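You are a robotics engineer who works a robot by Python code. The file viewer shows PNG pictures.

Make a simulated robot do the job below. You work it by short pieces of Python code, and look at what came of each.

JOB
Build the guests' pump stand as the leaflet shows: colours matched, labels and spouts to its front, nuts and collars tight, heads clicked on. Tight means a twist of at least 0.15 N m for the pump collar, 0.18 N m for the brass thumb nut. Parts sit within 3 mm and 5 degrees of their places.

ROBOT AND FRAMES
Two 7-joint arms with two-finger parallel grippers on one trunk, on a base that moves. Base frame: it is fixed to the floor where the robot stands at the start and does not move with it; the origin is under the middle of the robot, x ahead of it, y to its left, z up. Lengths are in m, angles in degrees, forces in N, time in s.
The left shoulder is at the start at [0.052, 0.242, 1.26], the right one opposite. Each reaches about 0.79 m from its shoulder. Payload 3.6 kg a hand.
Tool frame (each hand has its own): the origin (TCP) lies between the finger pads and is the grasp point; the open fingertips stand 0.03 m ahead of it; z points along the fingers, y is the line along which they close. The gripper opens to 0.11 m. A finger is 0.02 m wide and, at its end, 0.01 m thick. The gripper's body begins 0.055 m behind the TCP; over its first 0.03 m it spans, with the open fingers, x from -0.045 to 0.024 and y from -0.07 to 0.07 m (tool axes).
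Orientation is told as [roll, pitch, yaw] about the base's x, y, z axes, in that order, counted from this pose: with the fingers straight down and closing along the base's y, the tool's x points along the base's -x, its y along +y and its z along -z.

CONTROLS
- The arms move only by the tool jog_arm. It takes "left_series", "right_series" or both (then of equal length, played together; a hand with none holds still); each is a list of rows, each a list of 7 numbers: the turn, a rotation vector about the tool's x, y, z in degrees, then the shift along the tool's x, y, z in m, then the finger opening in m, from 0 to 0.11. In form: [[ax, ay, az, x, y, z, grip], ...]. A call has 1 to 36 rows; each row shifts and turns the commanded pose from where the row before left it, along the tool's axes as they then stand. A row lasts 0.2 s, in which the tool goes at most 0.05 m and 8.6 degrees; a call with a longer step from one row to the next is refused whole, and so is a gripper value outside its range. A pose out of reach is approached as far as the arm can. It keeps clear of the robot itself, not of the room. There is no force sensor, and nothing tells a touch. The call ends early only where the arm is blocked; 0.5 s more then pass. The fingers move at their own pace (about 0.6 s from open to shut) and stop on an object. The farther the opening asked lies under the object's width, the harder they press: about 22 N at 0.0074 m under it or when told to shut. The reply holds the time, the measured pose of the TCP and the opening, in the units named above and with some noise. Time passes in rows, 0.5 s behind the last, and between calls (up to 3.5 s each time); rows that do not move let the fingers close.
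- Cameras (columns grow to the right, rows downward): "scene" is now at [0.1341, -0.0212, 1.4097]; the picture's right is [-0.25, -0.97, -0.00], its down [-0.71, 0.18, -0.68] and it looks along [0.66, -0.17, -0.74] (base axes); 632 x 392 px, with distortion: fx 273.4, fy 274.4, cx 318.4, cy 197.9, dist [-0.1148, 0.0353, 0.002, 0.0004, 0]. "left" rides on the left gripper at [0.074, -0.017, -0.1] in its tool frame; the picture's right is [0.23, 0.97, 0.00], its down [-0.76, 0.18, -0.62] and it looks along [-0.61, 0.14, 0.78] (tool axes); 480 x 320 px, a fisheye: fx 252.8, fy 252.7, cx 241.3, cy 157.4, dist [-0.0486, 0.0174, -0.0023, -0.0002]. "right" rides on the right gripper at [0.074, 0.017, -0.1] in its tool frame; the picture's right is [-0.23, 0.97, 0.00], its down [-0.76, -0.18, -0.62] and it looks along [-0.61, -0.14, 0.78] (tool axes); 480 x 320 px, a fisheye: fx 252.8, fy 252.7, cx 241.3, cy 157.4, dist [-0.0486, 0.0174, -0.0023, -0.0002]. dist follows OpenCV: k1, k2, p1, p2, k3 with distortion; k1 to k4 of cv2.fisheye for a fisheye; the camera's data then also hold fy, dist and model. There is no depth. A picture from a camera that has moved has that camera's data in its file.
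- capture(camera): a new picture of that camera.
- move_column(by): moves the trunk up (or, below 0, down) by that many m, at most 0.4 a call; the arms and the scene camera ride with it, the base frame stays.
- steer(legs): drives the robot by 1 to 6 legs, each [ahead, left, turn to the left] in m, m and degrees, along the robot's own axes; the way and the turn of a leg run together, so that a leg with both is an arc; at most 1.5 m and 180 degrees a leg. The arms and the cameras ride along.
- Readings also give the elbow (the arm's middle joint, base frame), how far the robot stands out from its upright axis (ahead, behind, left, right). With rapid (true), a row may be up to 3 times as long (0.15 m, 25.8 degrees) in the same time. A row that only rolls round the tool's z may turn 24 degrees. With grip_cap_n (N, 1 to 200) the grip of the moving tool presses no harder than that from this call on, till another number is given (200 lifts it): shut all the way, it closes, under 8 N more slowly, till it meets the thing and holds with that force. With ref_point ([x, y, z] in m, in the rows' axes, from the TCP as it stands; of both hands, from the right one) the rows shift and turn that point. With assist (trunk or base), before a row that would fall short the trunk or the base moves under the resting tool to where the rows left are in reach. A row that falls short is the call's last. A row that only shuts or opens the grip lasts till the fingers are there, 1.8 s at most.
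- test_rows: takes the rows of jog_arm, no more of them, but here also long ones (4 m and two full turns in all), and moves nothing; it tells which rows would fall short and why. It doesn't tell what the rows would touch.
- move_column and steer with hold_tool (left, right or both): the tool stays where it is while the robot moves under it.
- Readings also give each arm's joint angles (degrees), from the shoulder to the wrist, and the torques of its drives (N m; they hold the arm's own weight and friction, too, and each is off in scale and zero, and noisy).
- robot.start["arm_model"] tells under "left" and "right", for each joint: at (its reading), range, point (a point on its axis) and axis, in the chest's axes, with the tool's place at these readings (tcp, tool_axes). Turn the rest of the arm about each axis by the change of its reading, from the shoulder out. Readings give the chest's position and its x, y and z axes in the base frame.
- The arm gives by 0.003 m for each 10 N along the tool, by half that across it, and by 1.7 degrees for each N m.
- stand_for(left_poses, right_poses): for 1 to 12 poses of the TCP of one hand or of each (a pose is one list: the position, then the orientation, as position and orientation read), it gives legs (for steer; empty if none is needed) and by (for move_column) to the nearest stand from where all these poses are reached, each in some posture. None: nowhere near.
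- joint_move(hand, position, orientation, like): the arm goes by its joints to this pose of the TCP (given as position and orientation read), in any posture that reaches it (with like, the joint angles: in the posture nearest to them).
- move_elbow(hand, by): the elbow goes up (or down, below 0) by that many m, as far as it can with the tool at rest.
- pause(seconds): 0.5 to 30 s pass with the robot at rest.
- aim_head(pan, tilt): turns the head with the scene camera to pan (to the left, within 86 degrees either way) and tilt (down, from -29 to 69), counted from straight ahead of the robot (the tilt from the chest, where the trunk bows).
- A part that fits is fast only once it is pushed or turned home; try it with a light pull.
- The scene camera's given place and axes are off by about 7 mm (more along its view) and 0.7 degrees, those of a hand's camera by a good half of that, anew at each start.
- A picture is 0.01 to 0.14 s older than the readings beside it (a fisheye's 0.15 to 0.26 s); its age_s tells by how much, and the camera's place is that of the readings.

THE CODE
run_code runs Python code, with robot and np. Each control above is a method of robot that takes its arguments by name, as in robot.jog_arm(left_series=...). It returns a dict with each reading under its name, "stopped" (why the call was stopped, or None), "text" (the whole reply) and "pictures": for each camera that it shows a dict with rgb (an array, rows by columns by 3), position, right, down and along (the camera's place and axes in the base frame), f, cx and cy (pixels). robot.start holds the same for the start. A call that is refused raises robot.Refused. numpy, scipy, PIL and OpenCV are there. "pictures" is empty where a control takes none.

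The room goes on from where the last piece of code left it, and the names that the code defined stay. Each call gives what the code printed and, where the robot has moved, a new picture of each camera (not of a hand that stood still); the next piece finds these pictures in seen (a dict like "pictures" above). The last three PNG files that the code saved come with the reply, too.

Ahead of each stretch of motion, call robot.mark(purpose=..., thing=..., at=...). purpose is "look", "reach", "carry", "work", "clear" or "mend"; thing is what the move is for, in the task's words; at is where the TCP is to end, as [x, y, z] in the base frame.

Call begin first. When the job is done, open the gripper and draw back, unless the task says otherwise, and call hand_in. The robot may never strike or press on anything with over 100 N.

Request:
begin()

```text
The code runs in /workdir/runs/start0.
time: 0.0
left_position: [0.413, -0.0007, 1.2511]
left_orientation: [-0.1, 0.0, 0.1]
left_gripper_width: 0.11
left_joint angles: [127.9, 11.0, -97.8, 88.9, 157.4, -109.4, 110.9]
left_joint torques: [13.48, -1.01, 4.06, -3.6, 0.08, 0.07, 0.29]
left_elbow: [0.3146, 0.2731, 1.4229]
right_position: [0.3224, -0.3486, 1.2542]
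right_orientation: [0.0, 0.0, 0.1]
right_gripper_width: 0.1099
right_joint angles: [11.2, 136.9, 5.5, 121.6, 163.9, -91.2, 52.4]
right_joint torques: [5.63, 6.45, 4.61, -4.56, 0.0, -0.08, 0.06]
right_elbow: [0.0522, -0.451, 1.4909]
trunk travel left (down, up): [-0.375, 0.388]
robot x, y, heading: [-0.0037, -0.0012, 0.1]
stands out: [0.468, 0.27, 0.333, 0.53]
chest position: [0.0329, -0.0004, 1.2614]
chest axes: [[0.996, 0.0, -0.0893], [0.0, 1.0, 0.0002], [0.0893, -0.0002, 0.996]]
head pan, tilt: [-14.3, 47.3]
at 0 s; pictures: scene, right, left
```

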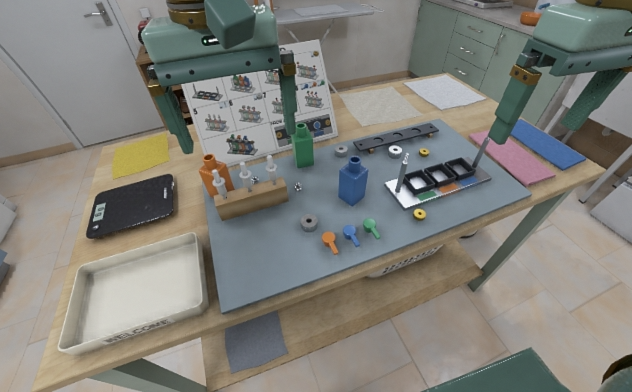

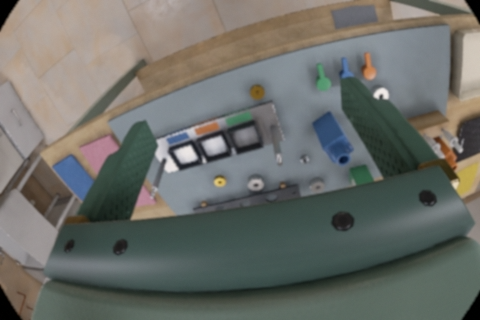

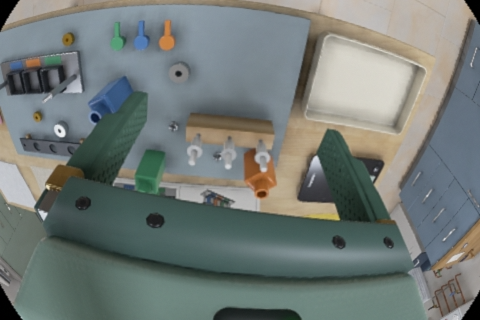

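```python
import cv2, os, json
from PIL import Image
print(os.getcwd(), os.listdir('.'))
s=robot.start
for k,v in s.items():
    if k not in('pictures','text'): print(k, v)
for c,p in s['pictures'].items():
    print(c,{k:v for k,v in p.items() if k!='rgb'})
im=s['pictures']['scene']['rgb']
Image.fromarray(im).resize((1896,1176),Image.LANCZOS).save('a.png')
Image.fromarray(im[30:170,180:350]).resize((170*8,140*8),Image.LANCZOS).save('b.png')
```

```text
/workdir/runs/start0 ['now.json', '.link', '.new', '.mark', '.shown', 'printed.txt', 'pics']
stopped None
time 0.0
left_position [0.413, -0.0007, 1.2511]
left_orientation [-0.1, 0.0, 0.1]
left_gripper_width 0.11
left_joint angles [127.9, 11.0, -97.8, 88.9, 157.4, -109.4, 110.9]
left_joint torques [13.48, -1.01, 4.06, -3.6, 0.08, 0.07, 0.29]
left_elbow [0.3146, 0.2731, 1.4229]
right_position [0.3224, -0.3486, 1.2542]
right_orientation [0.0, 0.0, 0.1]
right_gripper_width 0.1099
right_joint angles [11.2, 136.9, 5.5, 121.6, 163.9, -91.2, 52.4]
right_joint torques [5.63, 6.45, 4.61, -4.56, 0.0, -0.08, 0.06]
right_elbow [0.0522, -0.451, 1.4909]
trunk travel left (down, up) [-0.375, 0.388]
robot x, y, heading [-0.0037, -0.0012, 0.1]
stands out [0.468, 0.27, 0.333, 0.53]
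chest position [0.0329, -0.0004, 1.2614]
chest axes [[0.996, 0.0, -0.0893], [0.0, 1.0, 0.0002], [0.0893, -0.0002, 0.996]]
head pan, tilt [-14.3, 47.3]
arm_model {'left': {'at': [127.94, 10.98, -97.8, 88.86, 157.39, -109.38, 110.89], 'range': [[-66.0, 170.0], [-23.0, 147.0], [-147.0, 147.0], [2.0, 144.0], [-164.0, 164.0], [-164.0, 164.0], [-172.0, 172.0]], 'point': [[0.0195, 0.1739, 0.0002], [0.0195, 0.2419, 0.0002], [0.0919, 0.2597, 0.0567], [0.2677, 0.273, 0.1889], [0.313, 0.1898, 0.2084], [0.3615, 0.0002, 0.2126], [0.3664, 0.0001, 0.1578]], 'axis': [[0.0, -1.0, 0.0002], [-0.6152, 0.0001, 0.7884], [-0.774, -0.1906, -0.6039], [0.5891, 0.1331, -0.797], [-0.2476, 0.9686, -0.0212], [-0.8508, 0.3082, 0.4256], [-0.0896, 0.0003, 0.996]], 'slides': [False, False, False, False, False, False, False], 'tcp': [0.3785, 0.0001, 0.0234], 'tool_axes': [[-0.996, -0.0009, -0.0896], [-0.0009, 1.0, -0.0004], [0.0896, -0.0003, -0.996]]}, 'right': {'at': [11.25, 136.89, 5.53, 121.63, 163.86, -91.21, 52.44], 'range': [[-66.0, 170.0], [-23.0, 147.0], [-147.0, 147.0], [2.0, 144.0], [-164.0, 164.0], [-164.0, 164.0], [-172.0, 172.0]], 'point': [[0.0195, -0.1735, 0.0003], [0.0195, -0.2415, 0.0003], [0.0061, -0.3055, 0.0673], [0.0031, -0.4526, 0.2312], [0.0967, -0.43, 0.2387], [0.272, -0.3481, 0.2084], [0.2769, -0.3481, 0.1536]], 'axis': [[0.0, -1.0, 0.0002], [-0.9807, 0.0, -0.1954], [-0.1427, -0.6833, 0.7161], [-0.2274, 0.7268, 0.6482], [0.895, 0.4182, -0.155], [0.7291, -0.5265, -0.4372], [0.0892, 0.0006, -0.996]], 'slides': [False, False, False, False, False, False, False], 'tcp': [0.289, -0.348, 0.0191], 'tool_axes': [[-0.996, -0.0015, -0.0892], [-0.0016, 1.0, 0.0005], [0.0892, 0.0006, -0.996]]}}
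scene {'position': array([ 0.1341, -0.0212,  1.4097]), 'right': array([-2.474e-01, -9.689e-01, -1.000e-04]), 'down': array([-0.7125,  0.1819, -0.6776]), 'along': array([ 0.6566, -0.1676, -0.7354]), 'f': 273.4, 'cx': 318.4, 'cy': 197.9, 'fy': 274.4, 'dist': array([-0.1148,  0.0353,  0.002 ,  0.0004,  0.    ]), 'model': 'radial', 'age_s': 0.046}
right {'position': array([ 0.2485, -0.3317,  1.3548]), 'right': array([ 2.250e-01,  9.744e-01, -1.000e-04]), 'down': array([ 0.7634, -0.1763,  0.6215]), 'along': array([ 0.6055, -0.1399, -0.7835]), 'f': 252.8, 'cx': 241.3, 'cy': 157.4, 'fy': 252.7, 'dist': array([-0.0486,  0.0174, -0.0023, -0.0002]), 'model': 'fisheye', 'age_s': 0.214}
left {'position': array([ 0.339 , -0.0165,  1.3513]), 'right': array([-2.282e-01,  9.736e-01,  2.000e-04]), 'down': array([0.7623, 0.1785, 0.622 ]), 'along': array([ 0.6056,  0.1421, -0.7829]), 'f': 252.8, 'cx': 241.3, 'cy': 157.4, 'fy': 252.7, 'dist': array([-0.0486,  0.0174, -0.0023, -0.0002]), 'model': 'fisheye', 'age_s': 0.179}
at 0 s; pictures: a.png, b.png
```

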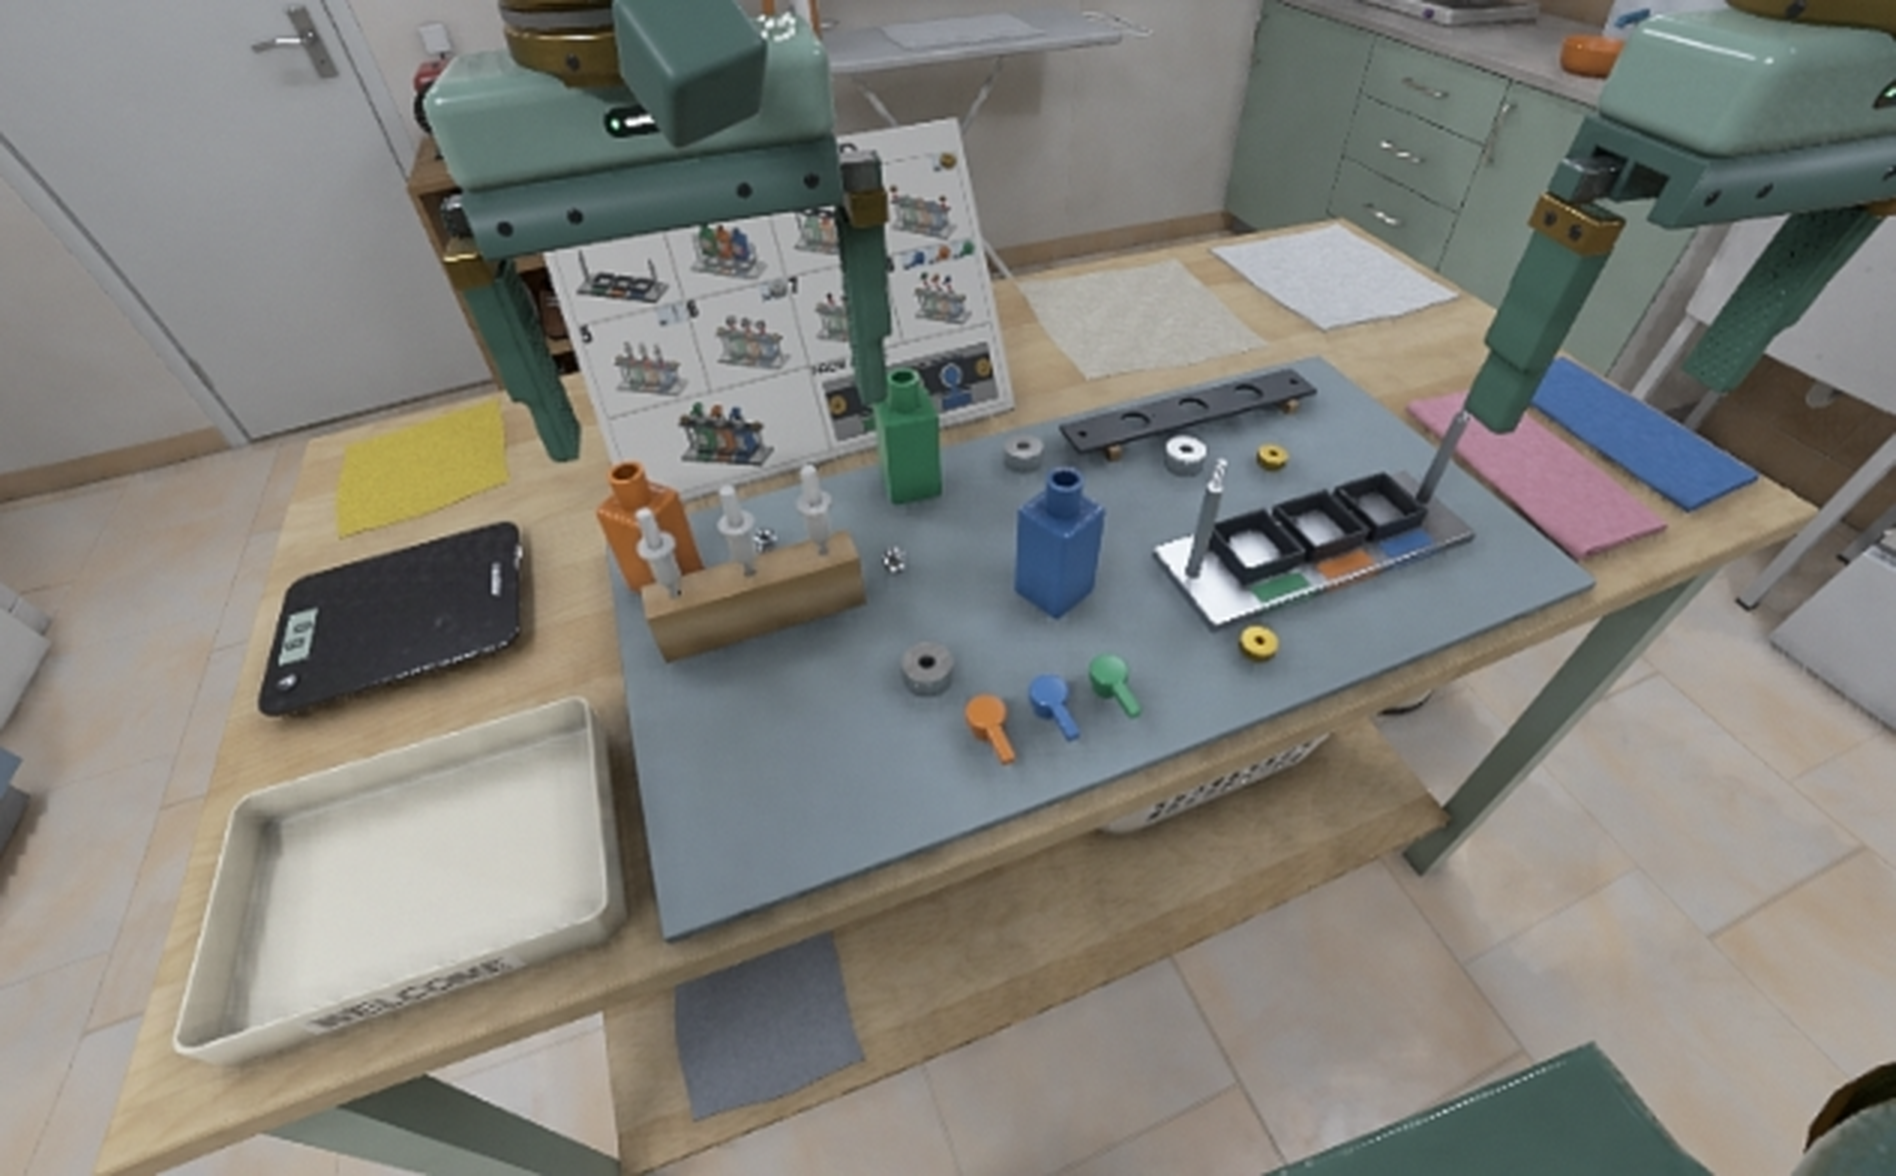

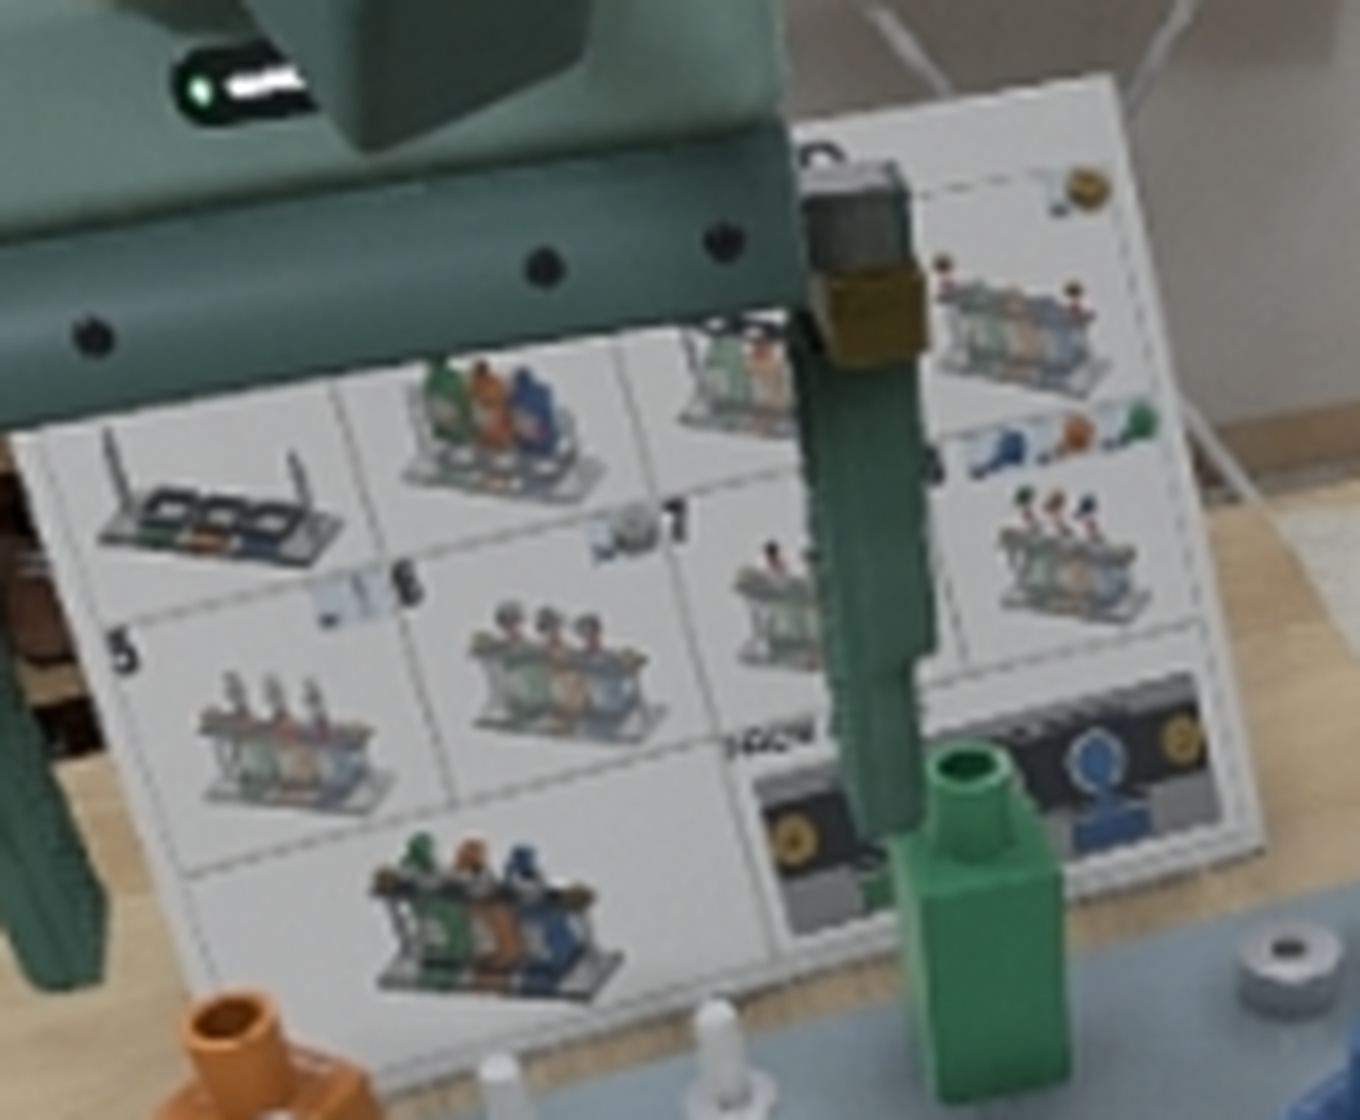

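```python
for c in ('left','right'):
    im=s['pictures'][c]['rgb']
    Image.fromarray(im).resize((1920,1280),Image.LANCZOS).save(c+'.png')
print(s['text'])
print(os.listdir('pics'))
```

```text
time: 0.0
left_position: [0.413, -0.0007, 1.2511]
left_orientation: [-0.1, 0.0, 0.1]
left_gripper_width: 0.11
left_joint angles: [127.9, 11.0, -97.8, 88.9, 157.4, -109.4, 110.9]
left_joint torques: [13.48, -1.01, 4.06, -3.6, 0.08, 0.07, 0.29]
left_elbow: [0.3146, 0.2731, 1.4229]
right_position: [0.3224, -0.3486, 1.2542]
right_orientation: [0.0, 0.0, 0.1]
right_gripper_width: 0.1099
right_joint angles: [11.2, 136.9, 5.5, 121.6, 163.9, -91.2, 52.4]
right_joint torques: [5.63, 6.45, 4.61, -4.56, 0.0, -0.08, 0.06]
right_elbow: [0.0522, -0.451, 1.4909]
trunk travel left (down, up): [-0.375, 0.388]
robot x, y, heading: [-0.0037, -0.0012, 0.1]
stands out: [0.468, 0.27, 0.333, 0.53]
chest position: [0.0329, -0.0004, 1.2614]
chest axes: [[0.996, 0.0, -0.0893], [0.0, 1.0, 0.0002], [0.0893, -0.0002, 0.996]]
head pan, tilt: [-14.3, 47.3]
['001_scene.png', '001_right.png', '000_scene.png', '000_left.json', '001_right.json', '000_left.png', '000_scene.json', '000_right.png', '001_left.png', '001_left.json', '001_scene.json', '000_right.json']
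at 0 s; pictures: left.png, right.png
```

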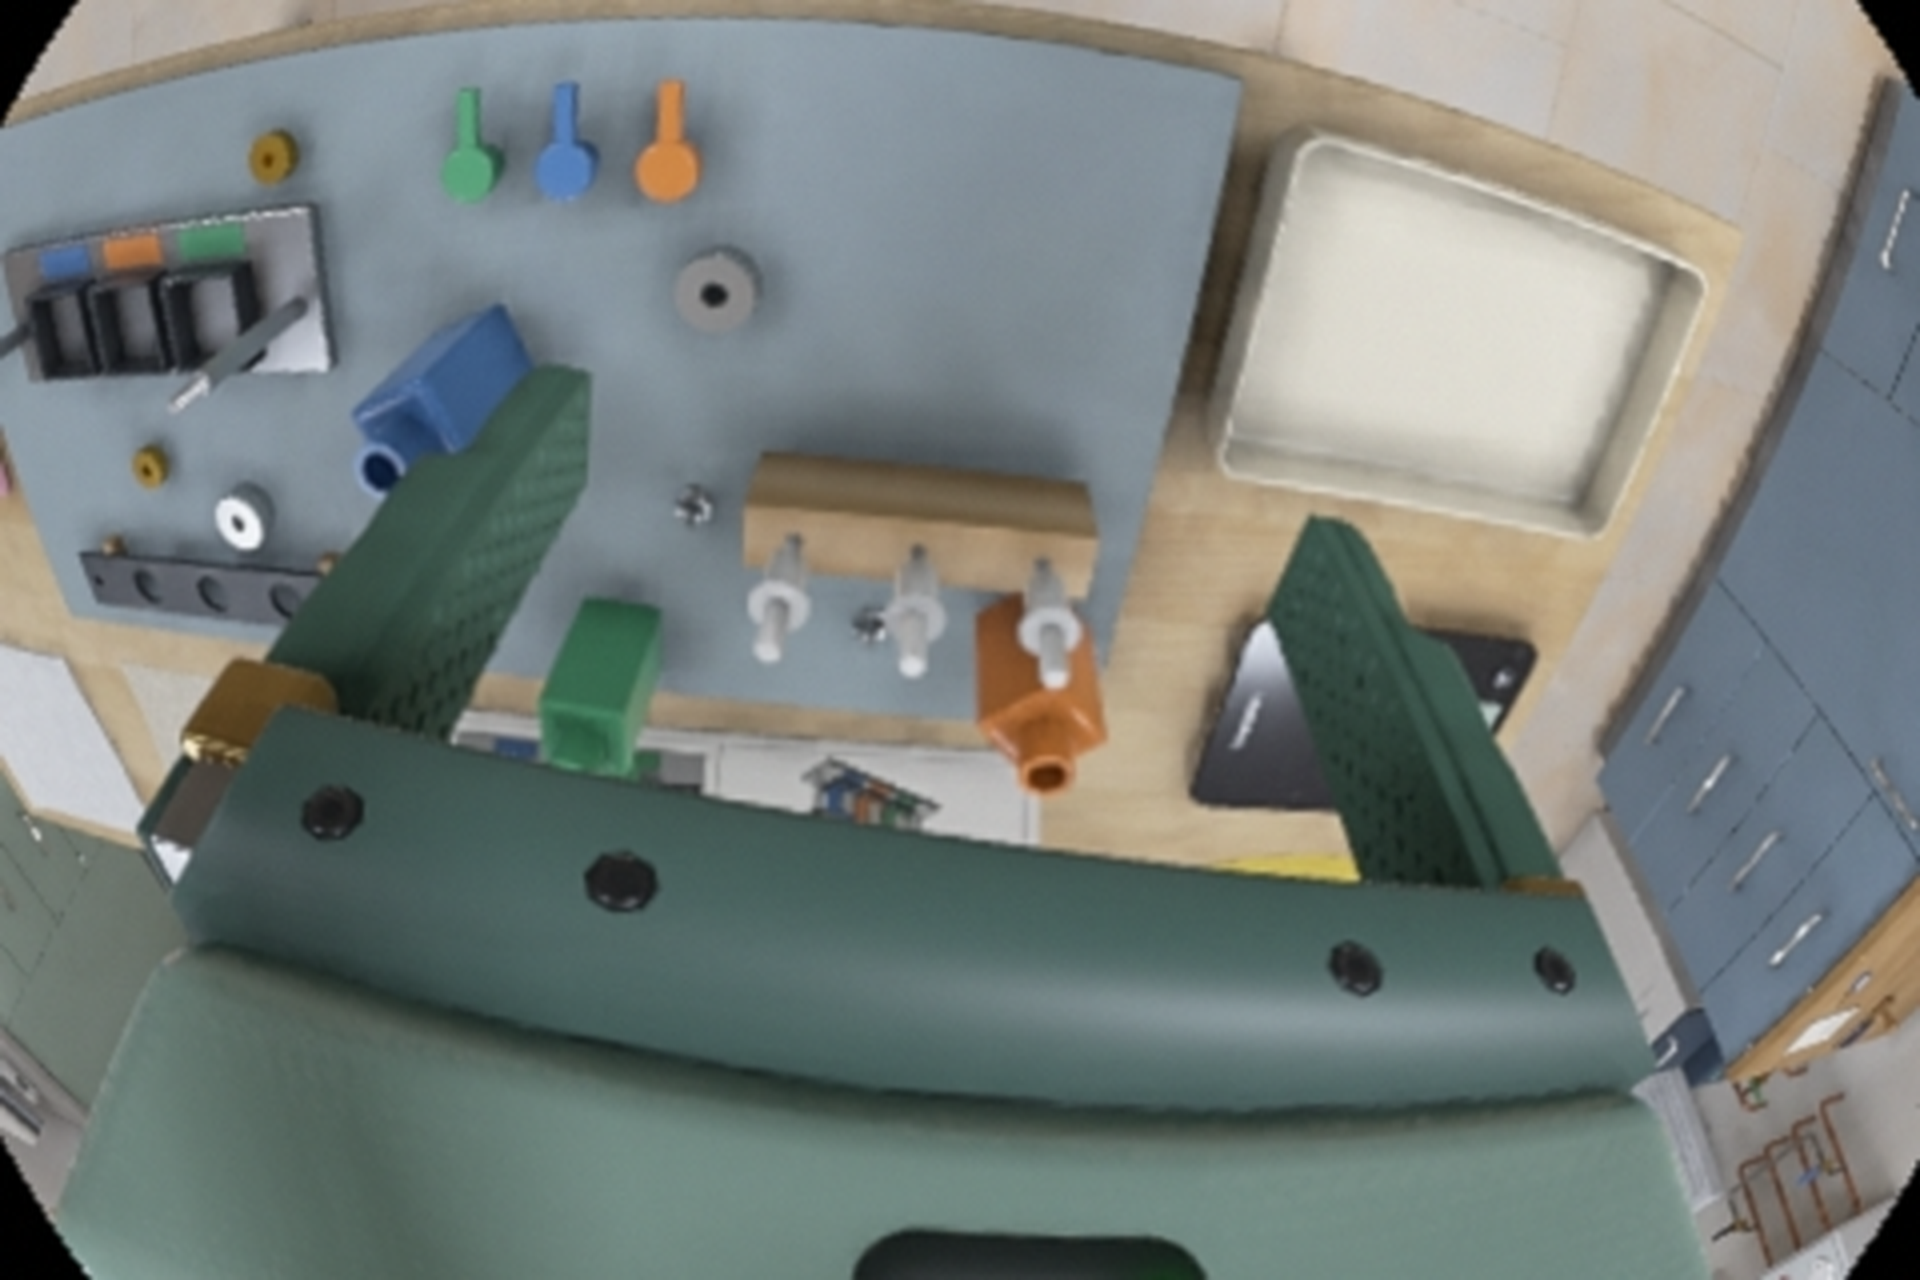

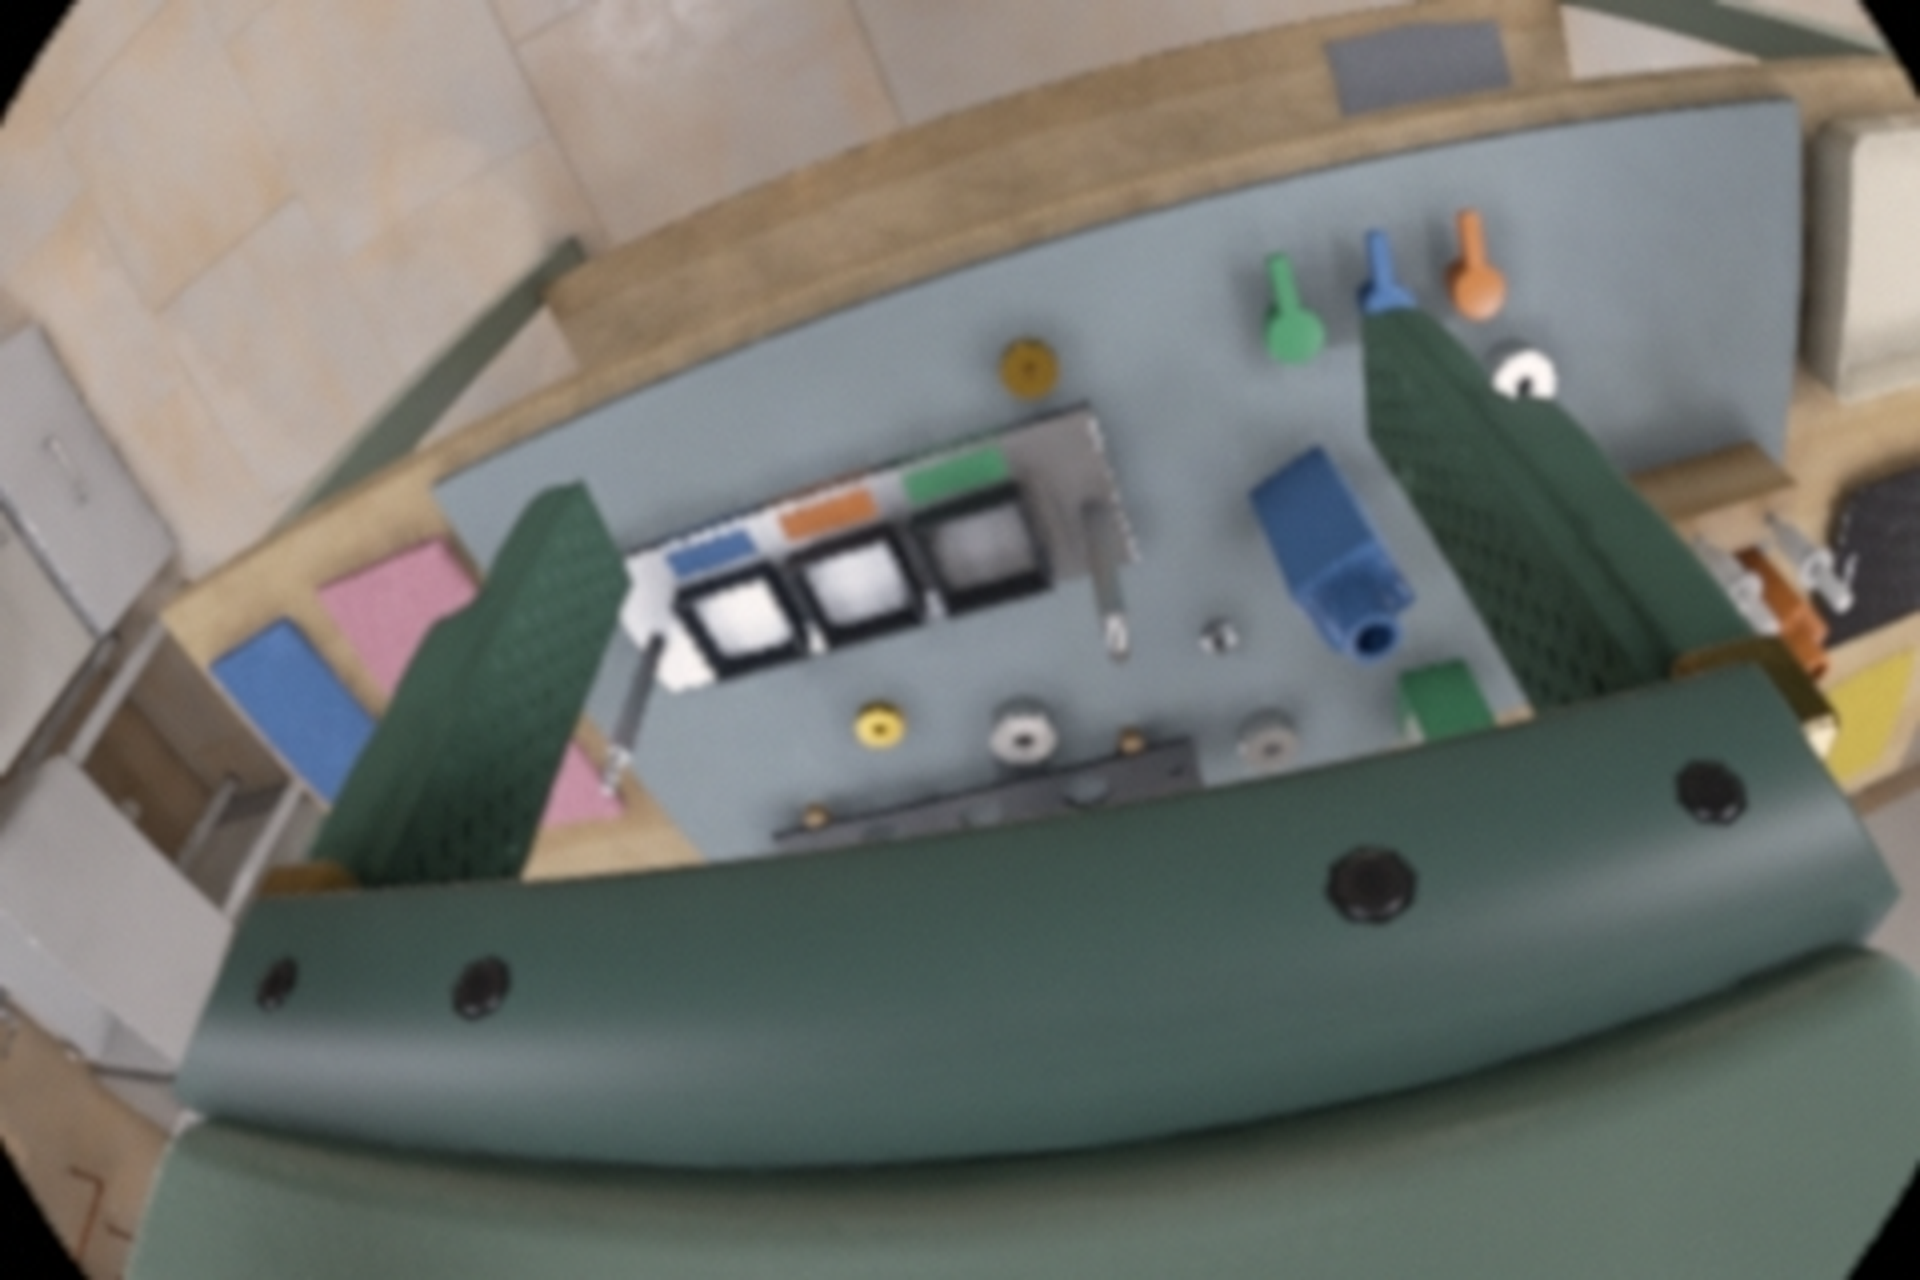

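```python
lib = r'''
import numpy as np, cv2
from PIL import Image, ImageDraw
from scipy.spatial.transform import Rotation as Rot
def camR(p): return np.array([p['right'],p['down'],p['along']],float).T
def Kmat(p): return np.array([[p['f'],0,p['cx']],[0,p['fy'],p['cy']],[0,0,1.]])
def proj(p,X):
    X=np.atleast_2d(np.array(X,float)); Xc=(X-p['position'])@camR(p)
    d=np.array(p['dist'],float)
    if p['model']=='fisheye':
        r=np.hypot(Xc[:,0],Xc[:,1]); th=np.arctan2(r,Xc[:,2])
        td=th*(1+d[0]*th**2+d[1]*th**4+d[2]*th**6+d[3]*th**8)
        k=td/np.maximum(r,1e-12); x=Xc[:,0]*k; y=Xc[:,1]*k
    else:
        a=Xc[:,0]/Xc[:,2]; b=Xc[:,1]/Xc[:,2]; r2=a*a+b*b
        k=1+d[0]*r2+d[1]*r2**2+d[4]*r2**3
        x=a*k+2*d[2]*a*b+d[3]*(r2+2*a*a); y=b*k+d[2]*(r2+2*b*b)+2*d[3]*a*b
    return np.stack([p['f']*x+p['cx'],p['fy']*y+p['cy']],1)
def rays(p,uv):
    uv=np.atleast_2d(np.array(uv,float)); d=np.array(p['dist'],float)
    x=(uv[:,0]-p['cx'])/p['f']; y=(uv[:,1]-p['cy'])/p['fy']
    if p['model']=='fisheye':
        td=np.hypot(x,y); th=td.copy()
        for i in range(20):
            f=th*(1+d[0]*th**2+d[1]*th**4+d[2]*th**6+d[3]*th**8)-td
            th-=f/(1+3*d[0]*th**2+5*d[1]*th**4+7*d[2]*th**6+9*d[3]*th**8)
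        k=np.sin(th)/np.maximum(td,1e-12); v=np.stack([x*k,y*k,np.cos(th)],1)
    else:
        a=x.copy(); b=y.copy()
        for i in range(50):
            r2=a*a+b*b; k=1+d[0]*r2+d[1]*r2**2+d[4]*r2**3
            a,b=(x-2*d[2]*a*b-d[3]*(r2+2*a*a))/k,(y-d[2]*(r2+2*b*b)-2*d[3]*a*b)/k
        v=np.stack([a,b,np.ones_like(a)],1)
    v=v@camR(p).T
    return v/np.linalg.norm(v,axis=1)[:,None]
def onz(p,uv,z):
    v=rays(p,uv); t=(z-p['position'][2])/v[:,2]
    return np.squeeze(p['position']+v*t[:,None])
def tri(obs):
    A=np.zeros((3,3)); b=np.zeros(3)
    for p,uv in obs:
        v=rays(p,uv)[0]; M=np.eye(3)-np.outer(v,v); A+=M; b+=M@p['position']
    X=np.linalg.solve(A,b)
    return X,[np.round(proj(p,X)[0]-uv,1).tolist() for p,uv in obs]
R0=np.diag([-1.,1,-1])
def o2R(o): return Rot.from_euler('xyz',o,degrees=True).as_matrix()@R0
def R2o(R): return Rot.from_matrix(R@R0.T).as_euler('xyz',degrees=True)
def crop(p,u0,v0,u1,v1,k,name,pts=None,grid=True,gain=1.0):
    im=p['rgb'] if isinstance(p,dict) else p
    u0=max(0,int(u0));v0=max(0,int(v0));u1=min(im.shape[1],int(u1));v1=min(im.shape[0],int(v1))
    a=np.clip(im[v0:v1,u0:u1].astype(float)*gain,0,255).astype(np.uint8)
    I=Image.fromarray(a).resize(((u1-u0)*k,(v1-v0)*k),Image.BICUBIC)
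    D=ImageDraw.Draw(I)
    if grid:
        st=10 if k>=5 else 20
        for u in range((u0//st+1)*st,u1,st):
            x=(u-u0+.5)*k; D.line([x,0,x,8],fill=(255,255,0)); D.text((x-8,9),str(u),fill=(255,255,0))
        for v in range((v0//st+1)*st,v1,st):
            y=(v-v0+.5)*k; D.line([0,y,8,y],fill=(255,255,0)); D.text((10,y-5),str(v),fill=(255,255,0))
    if pts is not None:
        for u,v in np.atleast_2d(pts):
            x=(u-u0+.5)*k; y=(v-v0+.5)*k; D.ellipse([x-1.5,y-1.5,x+1.5,y+1.5],fill=(255,0,0))
    if name: I.save(name)
    return I
def plane_view(p,O,ex,ey,w,h,res):
    xs=(np.arange(int(w/res))+.5)*res; ys=(np.arange(int(h/res))+.5)*res
    X,Y=np.meshgrid(xs,ys); P=np.array(O)+X[...,None]*np.array(ex)+Y[...,None]*np.array(ey)
    uv=proj(p,P.reshape(-1,3)).reshape(X.shape+(2,)).astype(np.float32)
    return cv2.remap(p['rgb'],uv[...,0],uv[...,1],cv2.INTER_CUBIC)
def topview(p,x0,x1,y0,y1,z,res,name=None,step=0.01,pts=None,gain=1.0):
    # up = +x, left = +y
    a=plane_view(p,[x1,y1,z],[0,-1,0],[-1,0,0],y1-y0,x1-x0,res)
    a=np.clip(a.astype(float)*gain,0,255).astype(np.uint8)
    I=Image.fromarray(a); D=ImageDraw.Draw(I)
    for x in np.arange(np.ceil(x0/step)*step,x1,step):
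        r=(x1-x)/res; D.line([0,r,8,r],fill=(255,255,0)); D.text((10,r-5),'%.3f'%x,fill=(255,255,0))
    for y in np.arange(np.ceil(y0/step)*step,y1,step):
        c=(y1-y)/res; D.line([c,0,c,8],fill=(255,255,0)); D.text((c-14,9),'%.3f'%y,fill=(255,255,0))
    if pts is not None:
        for q in np.atleast_2d(pts):
            c=(y1-q[1])/res; r=(x1-q[0])/res; D.ellipse([c-1.5,r-1.5,c+1.5,r+1.5],fill=(255,0,0))
    if name: I.save(name)
    return I
'''
open('lib.py','w').write(lib); exec(lib)
np.set_printoptions(precision=4,suppress=True,linewidth=160)
S0,L0,Rr0=[s['pictures'][c] for c in('scene','left','right')]
def q(x,y,k): return np.array([x/k-.5,y/k-.5])
T={
'nut1':[(S0,q(1259,640,3)),(L0,q(268,160,4)),(Rr0,q(1029,369,4))],
'nut2':[(S0,q(1273,454,3)),(L0,q(146,468,4)),(Rr0,q(880,727,4))],
'col1':[(S0,q(927,661,3)),(L0,q(713,294,4)),(Rr0,q(1526,384,4))],
'col2':[(S0,q(1186,447,3)),(L0,q(238,523,4)),(Rr0,q(1024,740,4))],
'col3':[(S0,q(1023,446,3)),(Rr0,q(1271,748,4))],
'blue':[(S0,q(1066,479,3)),(L0,q(381,470,4)),(Rr0,q(1375,637,4))],
'orange':[(S0,q(627,470,3)),(L0,q(1046,775,4))],
'hG':[(S0,q(1108,669,3)),(L0,q(469,175,4)),(Rr0,q(1295,335,4))],
'hO':[(S0,q(986,710,3)),(L0,q(667,172,4)),(Rr0,q(1478,290,4))],
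'postL':[(S0,q(1222,462,3)),(L0,q(176,405,4)),(Rr0,q(1119,652,4))],
'matFL':[(S0,q(668,937,3)),(L0,q(1241,80,4)),(Rr0,q(1795,100,4))],
'matFR':[(S0,q(1594,581,3)),(Rr0,q(432,488,4))],
'baseFL':[(S0,q(1215,624,3)),(L0,q(314,207,4)),(Rr0,q(1090,410,4))],
'p1':[(S0,q(645,514,3)),(L0,q(1055,676,4))],
'p2':[(S0,q(728,490,3)),(L0,q(912,664,4))],
'p3':[(S0,q(808,470,3)),(L0,q(767,650,4))],
'shiny':[(S0,q(893,558,3)),(L0,q(692,505,4)),(Rr0,q(1219,636,4))],
}
for k,o in T.items(): print(k,*tri(o))
```

```text
nut1 [ 0.4531 -0.3449  0.9233] [[0.9, 4.0], [-0.5, -2.6], [2.3, 7.3]]
nut2 [ 0.6594 -0.4763  0.9215] [[1.4, 3.7], [-0.0, -0.6], [1.8, 4.9]]
col1 [ 0.4956 -0.0922  0.9327] [[0.5, 2.2], [1.0, -3.7], [0.8, 5.6]]
col2 [ 0.6844 -0.3931  0.9264] [[1.2, 3.5], [0.1, -0.7], [1.6, 4.8]]
col3 [ 0.7279 -0.2414  0.9241] [[1.0, 3.0], [1.2, 3.3]]
blue [ 0.5571 -0.2124  1.0282] [[0.7, 2.8], [0.4, -1.9], [1.2, 5.1]]
orange [0.677  0.1036 1.0156] [[0.8, 0.1], [0.8, 0.4]]
hG [ 0.4544 -0.2183  0.9301] [[0.6, 3.3], [0.0, -3.1], [1.6, 6.7]]
hO [ 0.4421 -0.1217  0.9323] [[0.4, 3.0], [0.4, -4.0], [1.2, 6.6]]
postL [ 0.539  -0.3285  1.0315] [[0.9, 4.5], [-0.3, -1.2], [2.0, 6.7]]
matFL [0.346  0.108  0.9124] [[-1.0, 1.4], [1.3, -5.3], [-0.2, 5.3]]
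matFR [ 0.4197 -0.6464  0.9491] [[4.7, 3.0], [4.1, 4.0]]
baseFL [ 0.4816 -0.3206  0.9168] [[0.0, 4.0], [-1.2, -1.9], [1.8, 6.1]]
p1 [0.6037 0.0852 1.0291] [[0.7, 0.1], [0.8, 0.4]]
p2 [0.6017 0.024  1.0396] [[0.9, -0.1], [1.1, 0.3]]
p3 [ 0.6023 -0.0342  1.0456] [[1.0, -0.3], [1.4, 0.1]]
shiny [ 0.9257 -0.1749  0.5559] [[10.3, 9.3], [-4.8, 12.3], [10.7, -2.8]]
at 0 s; pictures: none, as the robot has not moved
```

```python
import time
def cap(cam,n=1):
    ims=[];ps=[]
    for i in range(n):
        r=robot.capture(camera=cam); p=r['pictures'][cam]; ims.append(p['rgb'].astype(np.float32)); ps.append(p)
    p=dict(ps[-1]); p['rgb']=np.clip(np.mean(ims,0)+.5,0,255).astype(np.uint8)
    for k in('position','right','down','along'):
        p[k]=np.mean([x[k] for x in ps],0)
    p['spread']=np.std([x['position'] for x in ps],0)
    p['cam']=cam
    return p,r
t=time.time()
S0,r=cap('scene',4); print(time.time()-t, S0['position'],S0['spread']); print(r['text'])
L0,r=cap('left',4); print(L0['position'],L0['spread'])
Rr0,r=cap('right',4); print(Rr0['position'],Rr0['spread']); print(r['text'])
topview(S0,0.25,0.95,-0.8,0.3,0.912,0.0007,'a.png',step=0.05)
print(onz(S0,[q(1590,1045,3),q(1270,1170,3),q(1760,1170,3)],0.25))
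print(onz(S0,[q(1590,1045,3),q(1270,1170,3),q(1760,1170,3)],0.35))
print(onz(S0,[q(1420,872,3)],0.0))
```

```text
3.7422237396240234 [ 0.1341 -0.0212  1.4097] [0. 0. 0.]
taken
[ 0.339  -0.0165  1.3513] [0. 0. 0.]
[ 0.2485 -0.3317  1.3548] [0. 0. 0.]
taken
[[ 0.1632 -0.9112  0.25  ]
 [ 0.1598 -0.4206  0.25  ]
 [-0.0072 -1.0119  0.25  ]]
[[ 0.1607 -0.8345  0.35  ]
 [ 0.1576 -0.3861  0.35  ]
 [ 0.005  -0.9265  0.35  ]]
[ 0.5112 -1.0009  0.    ]
at 0 s; pictures: a.png
```

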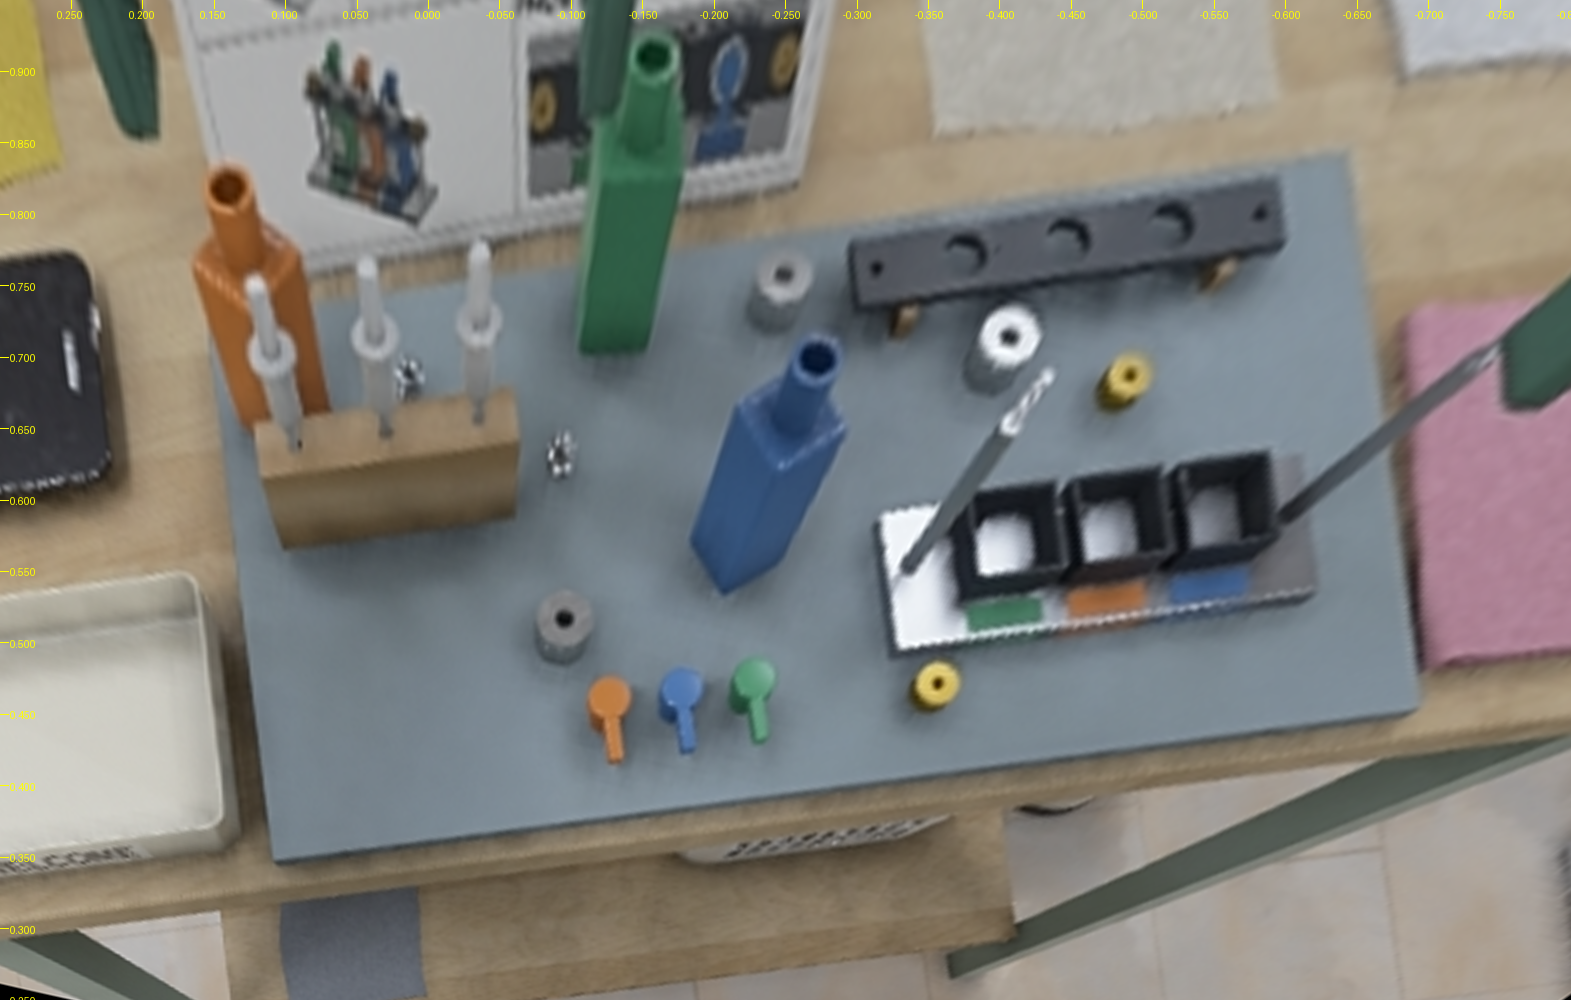

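```python
Y=7.5
def P(x,y,z,yaw=Y,pitch=0): return [x,y,z,0,pitch,yaw]
right=[P(0.75,-0.43,0.94),P(0.684,-0.393,0.935),P(0.66,-0.476,0.935),P(0.453,-0.345,0.935),P(0.575,-0.58,1.06),P(0.545,-0.335,1.06),P(0.728,-0.241,0.935),P(0.56,-0.21,1.0),P(0.45,-0.12,0.935),P(0.56,-0.46,1.2)]
left=[P(0.677,0.104,1.0),P(0.72,-0.13,1.0),P(0.60,0.085,1.05),P(0.60,0.085,1.18),P(0.55,-0.39,1.0),P(0.56,-0.46,1.0),P(0.57,-0.53,1.06),P(0.57,-0.53,1.2)]
for kw in (dict(right_poses=right),dict(left_poses=left),dict(left_poses=left,right_poses=right),dict(left_poses=left[:6],right_poses=right),dict(right_poses=left+right[:4]),dict(left_poses=[P(0.72,-0.13,1.0)]),dict(right_poses=[P(0.75,-0.43,0.94)])):
    try:
        r=robot.stand_for(**kw); print(list(kw),r['text'])
    except Exception as e: print('ERR',e)
print([m for m in dir(robot) if not m.startswith('_')])
```

```text
['right_poses'] legs: [[0.075, -0.075, 0.0], [0.0, 0.0, 15.0]]
by: -0.1
['left_poses'] legs: [[0.15, -0.375, 0.0], [0.0, 0.0, -30.0]]
by: 0.0
['left_poses', 'right_poses'] legs: None
by: None
['left_poses', 'right_poses'] legs: None
by: None
['right_poses'] legs: [[0.075, -0.075, 0.0], [0.0, 0.0, 60.0]]
by: 0.0
['left_poses'] legs: [[0.15, -0.225, 0.0], [0.0, 0.0, -15.0]]
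by: 0.0
['right_poses'] legs: [[0.15, -0.225, 0.0], [0.0, 0.0, 15.0]]
by: -0.1
['Refused', 'start']
at 0 s; pictures: scene
```

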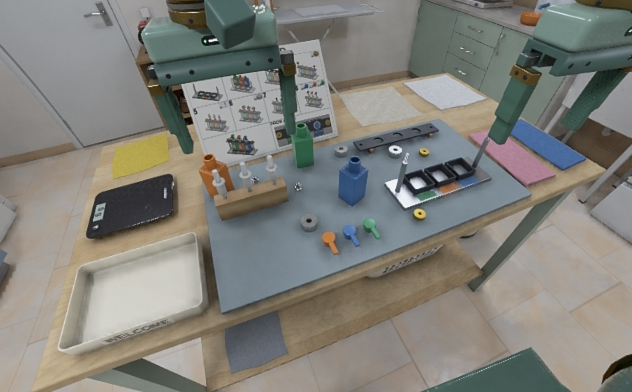

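```python
lib2=r'''
from scipy.optimize import least_squares
AM=robot.start['arm_model']
def fk_chest(h,qd,pts=False):
    m=AM[h]; R=np.eye(3); t=np.zeros(3); out=[]; axs=[]
    for i in range(7):
        a=np.array(m['axis'][i]); a=a/np.linalg.norm(a); p=np.array(m['point'][i])
        out.append(R@p+t); axs.append(R@a)
        Ri=Rot.from_rotvec(a*np.radians(qd[i]-m['at'][i])).as_matrix()
        t=t+R@(p-Ri@p); R=R@Ri
    pos=R@np.array(m['tcp'])+t; Rt=R@np.array(m['tool_axes']).T
    return (pos,Rt,np.array(out),np.array(axs)) if pts else (pos,Rt)
def chest(r): return np.array(r['chest position']),np.array(r['chest axes']).T
def fk(h,qd,ch,pts=False):
    c,C=ch; o=fk_chest(h,qd,True)
    return (c+C@o[0],C@o[1],o[2]@C.T+c,o[3]@C.T) if pts else (c+C@o[0],C@o[1])
def ik(h,pos,R,ch,q0,it=100,margin=2):
    qd=np.array(q0,float); rg=np.array(AM[h]['range'])
    for k in range(it):
        p,Rt,pt,ax=fk(h,qd,ch,True)
        e=np.r_[pos-p,0.3*Rot.from_matrix(R@Rt.T).as_rotvec()]
        if np.linalg.norm(e)<2e-4: break
        J=np.vstack([np.cross(ax,p-pt).T,0.3*ax.T])
        W=np.ones(7)
        for _ in range(3):
            Jw=J*W; dq=W*(Jw.T@np.linalg.solve(Jw@Jw.T+1e-4*np.eye(6),e))
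            dq=np.degrees(dq); sc=max(1,np.abs(dq).max()/12); dq/=sc
            bad=((qd<=rg[:,0]+margin+1e-6)&(dq<0))|((qd>=rg[:,1]-margin-1e-6)&(dq>0))
            if not bad.any(): break
            W[bad]=0
        qd=np.clip(qd+dq,rg[:,0]+margin,rg[:,1]-margin)
    return qd,np.linalg.norm(e)
'''
open('lib2.py','w').write(lib2); exec(lib2)
ch=chest(s)
for h in('left','right'):
    p,R,pt,ax=fk(h,s[h+'_joint angles'],ch,True); print(p,R2o(R)); print(pt); print(ax)
    print(np.linalg.norm(pt[3]-pt[1]),np.linalg.norm(pt[5]-pt[3]),np.linalg.norm(p-pt[5]))
    qq=np.array(s[h+'_joint angles']); qq[3]=2; p,R,pt,ax=fk(h,qq,ch,True); print('max',np.linalg.norm(pt[5]-pt[1]))
    p,R,pt,ax=fk(h,np.zeros(7),ch,True); print('zero',p,R2o(R)); print(pt); print(ax)
```

```text
[ 0.4119 -0.0001  1.2506] [0.0172 0.0317 0.0349]
[[ 0.0523  0.1735  1.2599]
 [ 0.0523  0.2415  1.2599]
 [ 0.1295  0.2593  1.3097]
 [ 0.3165  0.2727  1.4255]
 [ 0.3634  0.1895  1.4408]
 [ 0.412  -0.0002  1.4406]
 [ 0.4119 -0.0002  1.3855]]
[[ 0.     -1.     -0.    ]
 [-0.5417 -0.0001  0.8405]
 [-0.8251 -0.1908 -0.5318]
 [ 0.515   0.1333 -0.8468]
 [-0.2482  0.9687  0.0016]
 [-0.8088  0.3083  0.5008]
 [ 0.0006 -0.0003  1.    ]]
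0.31333198178669375 0.28944914615418305 0.18996133360325507
max 0.600869432796588
zero [-0.0177  0.2415  0.4731] [0.0013 5.0978 0.0029]
[[ 0.0523  0.1735  1.2599]
 [ 0.0523  0.2415  1.2599]
 [ 0.044   0.2415  1.1667]
 [ 0.0536  0.2415  0.9466]
 [ 0.0164  0.2414  0.8573]
 [-0.0009  0.2414  0.6623]
 [-0.0057  0.2414  0.6075]]
[[ 0.     -1.     -0.    ]
 [ 0.996  -0.0001 -0.0889]
 [ 0.0889 -0.      0.996 ]
 [-0.     -1.     -0.    ]
 [ 0.0888  0.      0.996 ]
 [ 0.0445 -0.8659  0.4982]
 [ 0.0889 -0.      0.996 ]]
[ 0.3225 -0.3484  1.2543] [0.0865 0.0657 0.0696]
[[ 0.0523 -0.1739  1.2599]
 [ 0.0523 -0.2419  1.2599]
 [ 0.045  -0.3059  1.3278]
 [ 0.0568 -0.453   1.4913]
 [ 0.1507 -0.4305  1.4904]
 [ 0.3227 -0.3487  1.4444]
 [ 0.3226 -0.3487  1.3894]]
[[ 0.     -1.     -0.    ]
 [-0.9943  0.     -0.1062]
 [-0.0776 -0.6833  0.726 ]
 [-0.1675  0.7268  0.6661]
 [ 0.8777  0.4176 -0.235 ]
 [ 0.6861 -0.5268 -0.5018]
 [-0.0011  0.0015 -1.    ]]
0.31328330827829787 0.2893883386132 0.19006093188440007
max 0.6007598648283294
zero [-0.0178 -0.2418  0.4731] [ 0.0028  5.0951 -0.0063]
[[ 0.0523 -0.1739  1.2599]
 [ 0.0523 -0.2419  1.2599]
 [ 0.044  -0.2419  1.1667]
 [ 0.0536 -0.2419  0.9466]
 [ 0.0164 -0.2419  0.8575]
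 [-0.001  -0.2418  0.6625]
 [-0.0059 -0.2418  0.6077]]
[[ 0.     -1.     -0.    ]
 [-0.996   0.      0.089 ]
 [-0.089   0.     -0.996 ]
 [-0.     -1.     -0.    ]
 [-0.089   0.0001 -0.996 ]
 [-0.0445 -0.8659 -0.4982]
 [-0.0888  0.     -0.996 ]]
at 0 s; pictures: none, as the robot has not moved
```

```python
print(tri([(S0,q(695,1118,3)),(Rr0,q(1497,20,4))]))
print(tri([(S0,q(863,1059,3)),(Rr0,q(1327,45,4))]))
print(tri([(S0,q(1420,872,3)),(Rr0,q(580,245,4))]))
print(tri([(S0,q(1447,820,3)),(Rr0,q(548,292,4))]))
crop(S0,150,230,632,392,4,'a.png')
def rows_to(p0,Ra,p1,Rb,g,n):
    rows=[]; R=Ra.copy(); rv=Rot.from_matrix(Ra.T@Rb).as_rotvec()
    for i in range(n):
        rows.append(list(np.degrees(rv)/n)+list(R.T@(np.array(p1)-p0)/n)+[g]); R=R@Rot.from_rotvec(rv/n).as_matrix()
    return rows
for tgt in ([0.62,-0.242,0.94],[0.66,-0.242,0.94],[0.70,-0.242,0.94],[0.74,-0.242,0.94],[0.80,-0.242,0.94]):
    r=robot.test_rows(right_series=rows_to(np.array(s['right_position']),o2R([0,0,0]),tgt,o2R([0,0,0]),0.11,1))
    print(tgt,r['text'])
```

```text
(array([0.3737, 0.2377, 0.2969]), [[1.0, 2.1], [0.9, 1.5]])
(array([0.3965, 0.029 , 0.285 ]), [[1.1, 1.8], [0.9, 1.4]])
(array([ 0.4485, -0.8559,  0.2122]), [[1.2, 1.0], [0.9, 0.9]])
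(array([ 0.466 , -0.8474,  0.3521]), [[1.9, 1.5], [1.4, 1.4]])
[0.62, -0.242, 0.94] right hand would fall short: row 1 (row 1: joint 1, 2 at its end (1 is at the shoulder); short by 0.108 m and 0.0 degrees; another posture of the arm reaches the last pose; with assist the robot looks for a place from which the rows are in reach)
[0.66, -0.242, 0.94] right hand would fall short: row 1 (row 1: joint 1, 2 at its end (1 is at the shoulder); short by 0.142 m and 0.0 degrees; the last pose is in reach with the trunk moved by -0.15 m; with assist the robot looks for a place from which the rows are in reach)
[0.7, -0.242, 0.94] right hand would fall short: row 1 (row 1: joint 1, 2 at its end (1 is at the shoulder); short by 0.176 m and 0.0 degrees; the last pose is in reach with the trunk moved by -0.15 m; with assist the robot looks for a place from which the rows are in reach)
[0.74, -0.242, 0.94] right hand would fall short: row 1 (row 1: joint 1, 2 at its end (1 is at the shoulder); short by 0.21 m and 0.0 degrees; the last pose is in reach with the trunk moved by -0.3 m; with assist the robot looks for a place from which the rows are in reach)
[0.8, -0.242, 0.94] right hand would fall short: row 1 (row 1: joint 1, 2 at its end (1 is at the shoulder); short by 0.264 m and 0.0 degrees; no clear posture reaches the last pose from here; it does with the base 0.2 m ahead and 0.0 to the left and the trunk moved by -0.15; with assist the robot looks for a place from which the rows are in reach)
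at 0 s; pictures: scene, a.png
```

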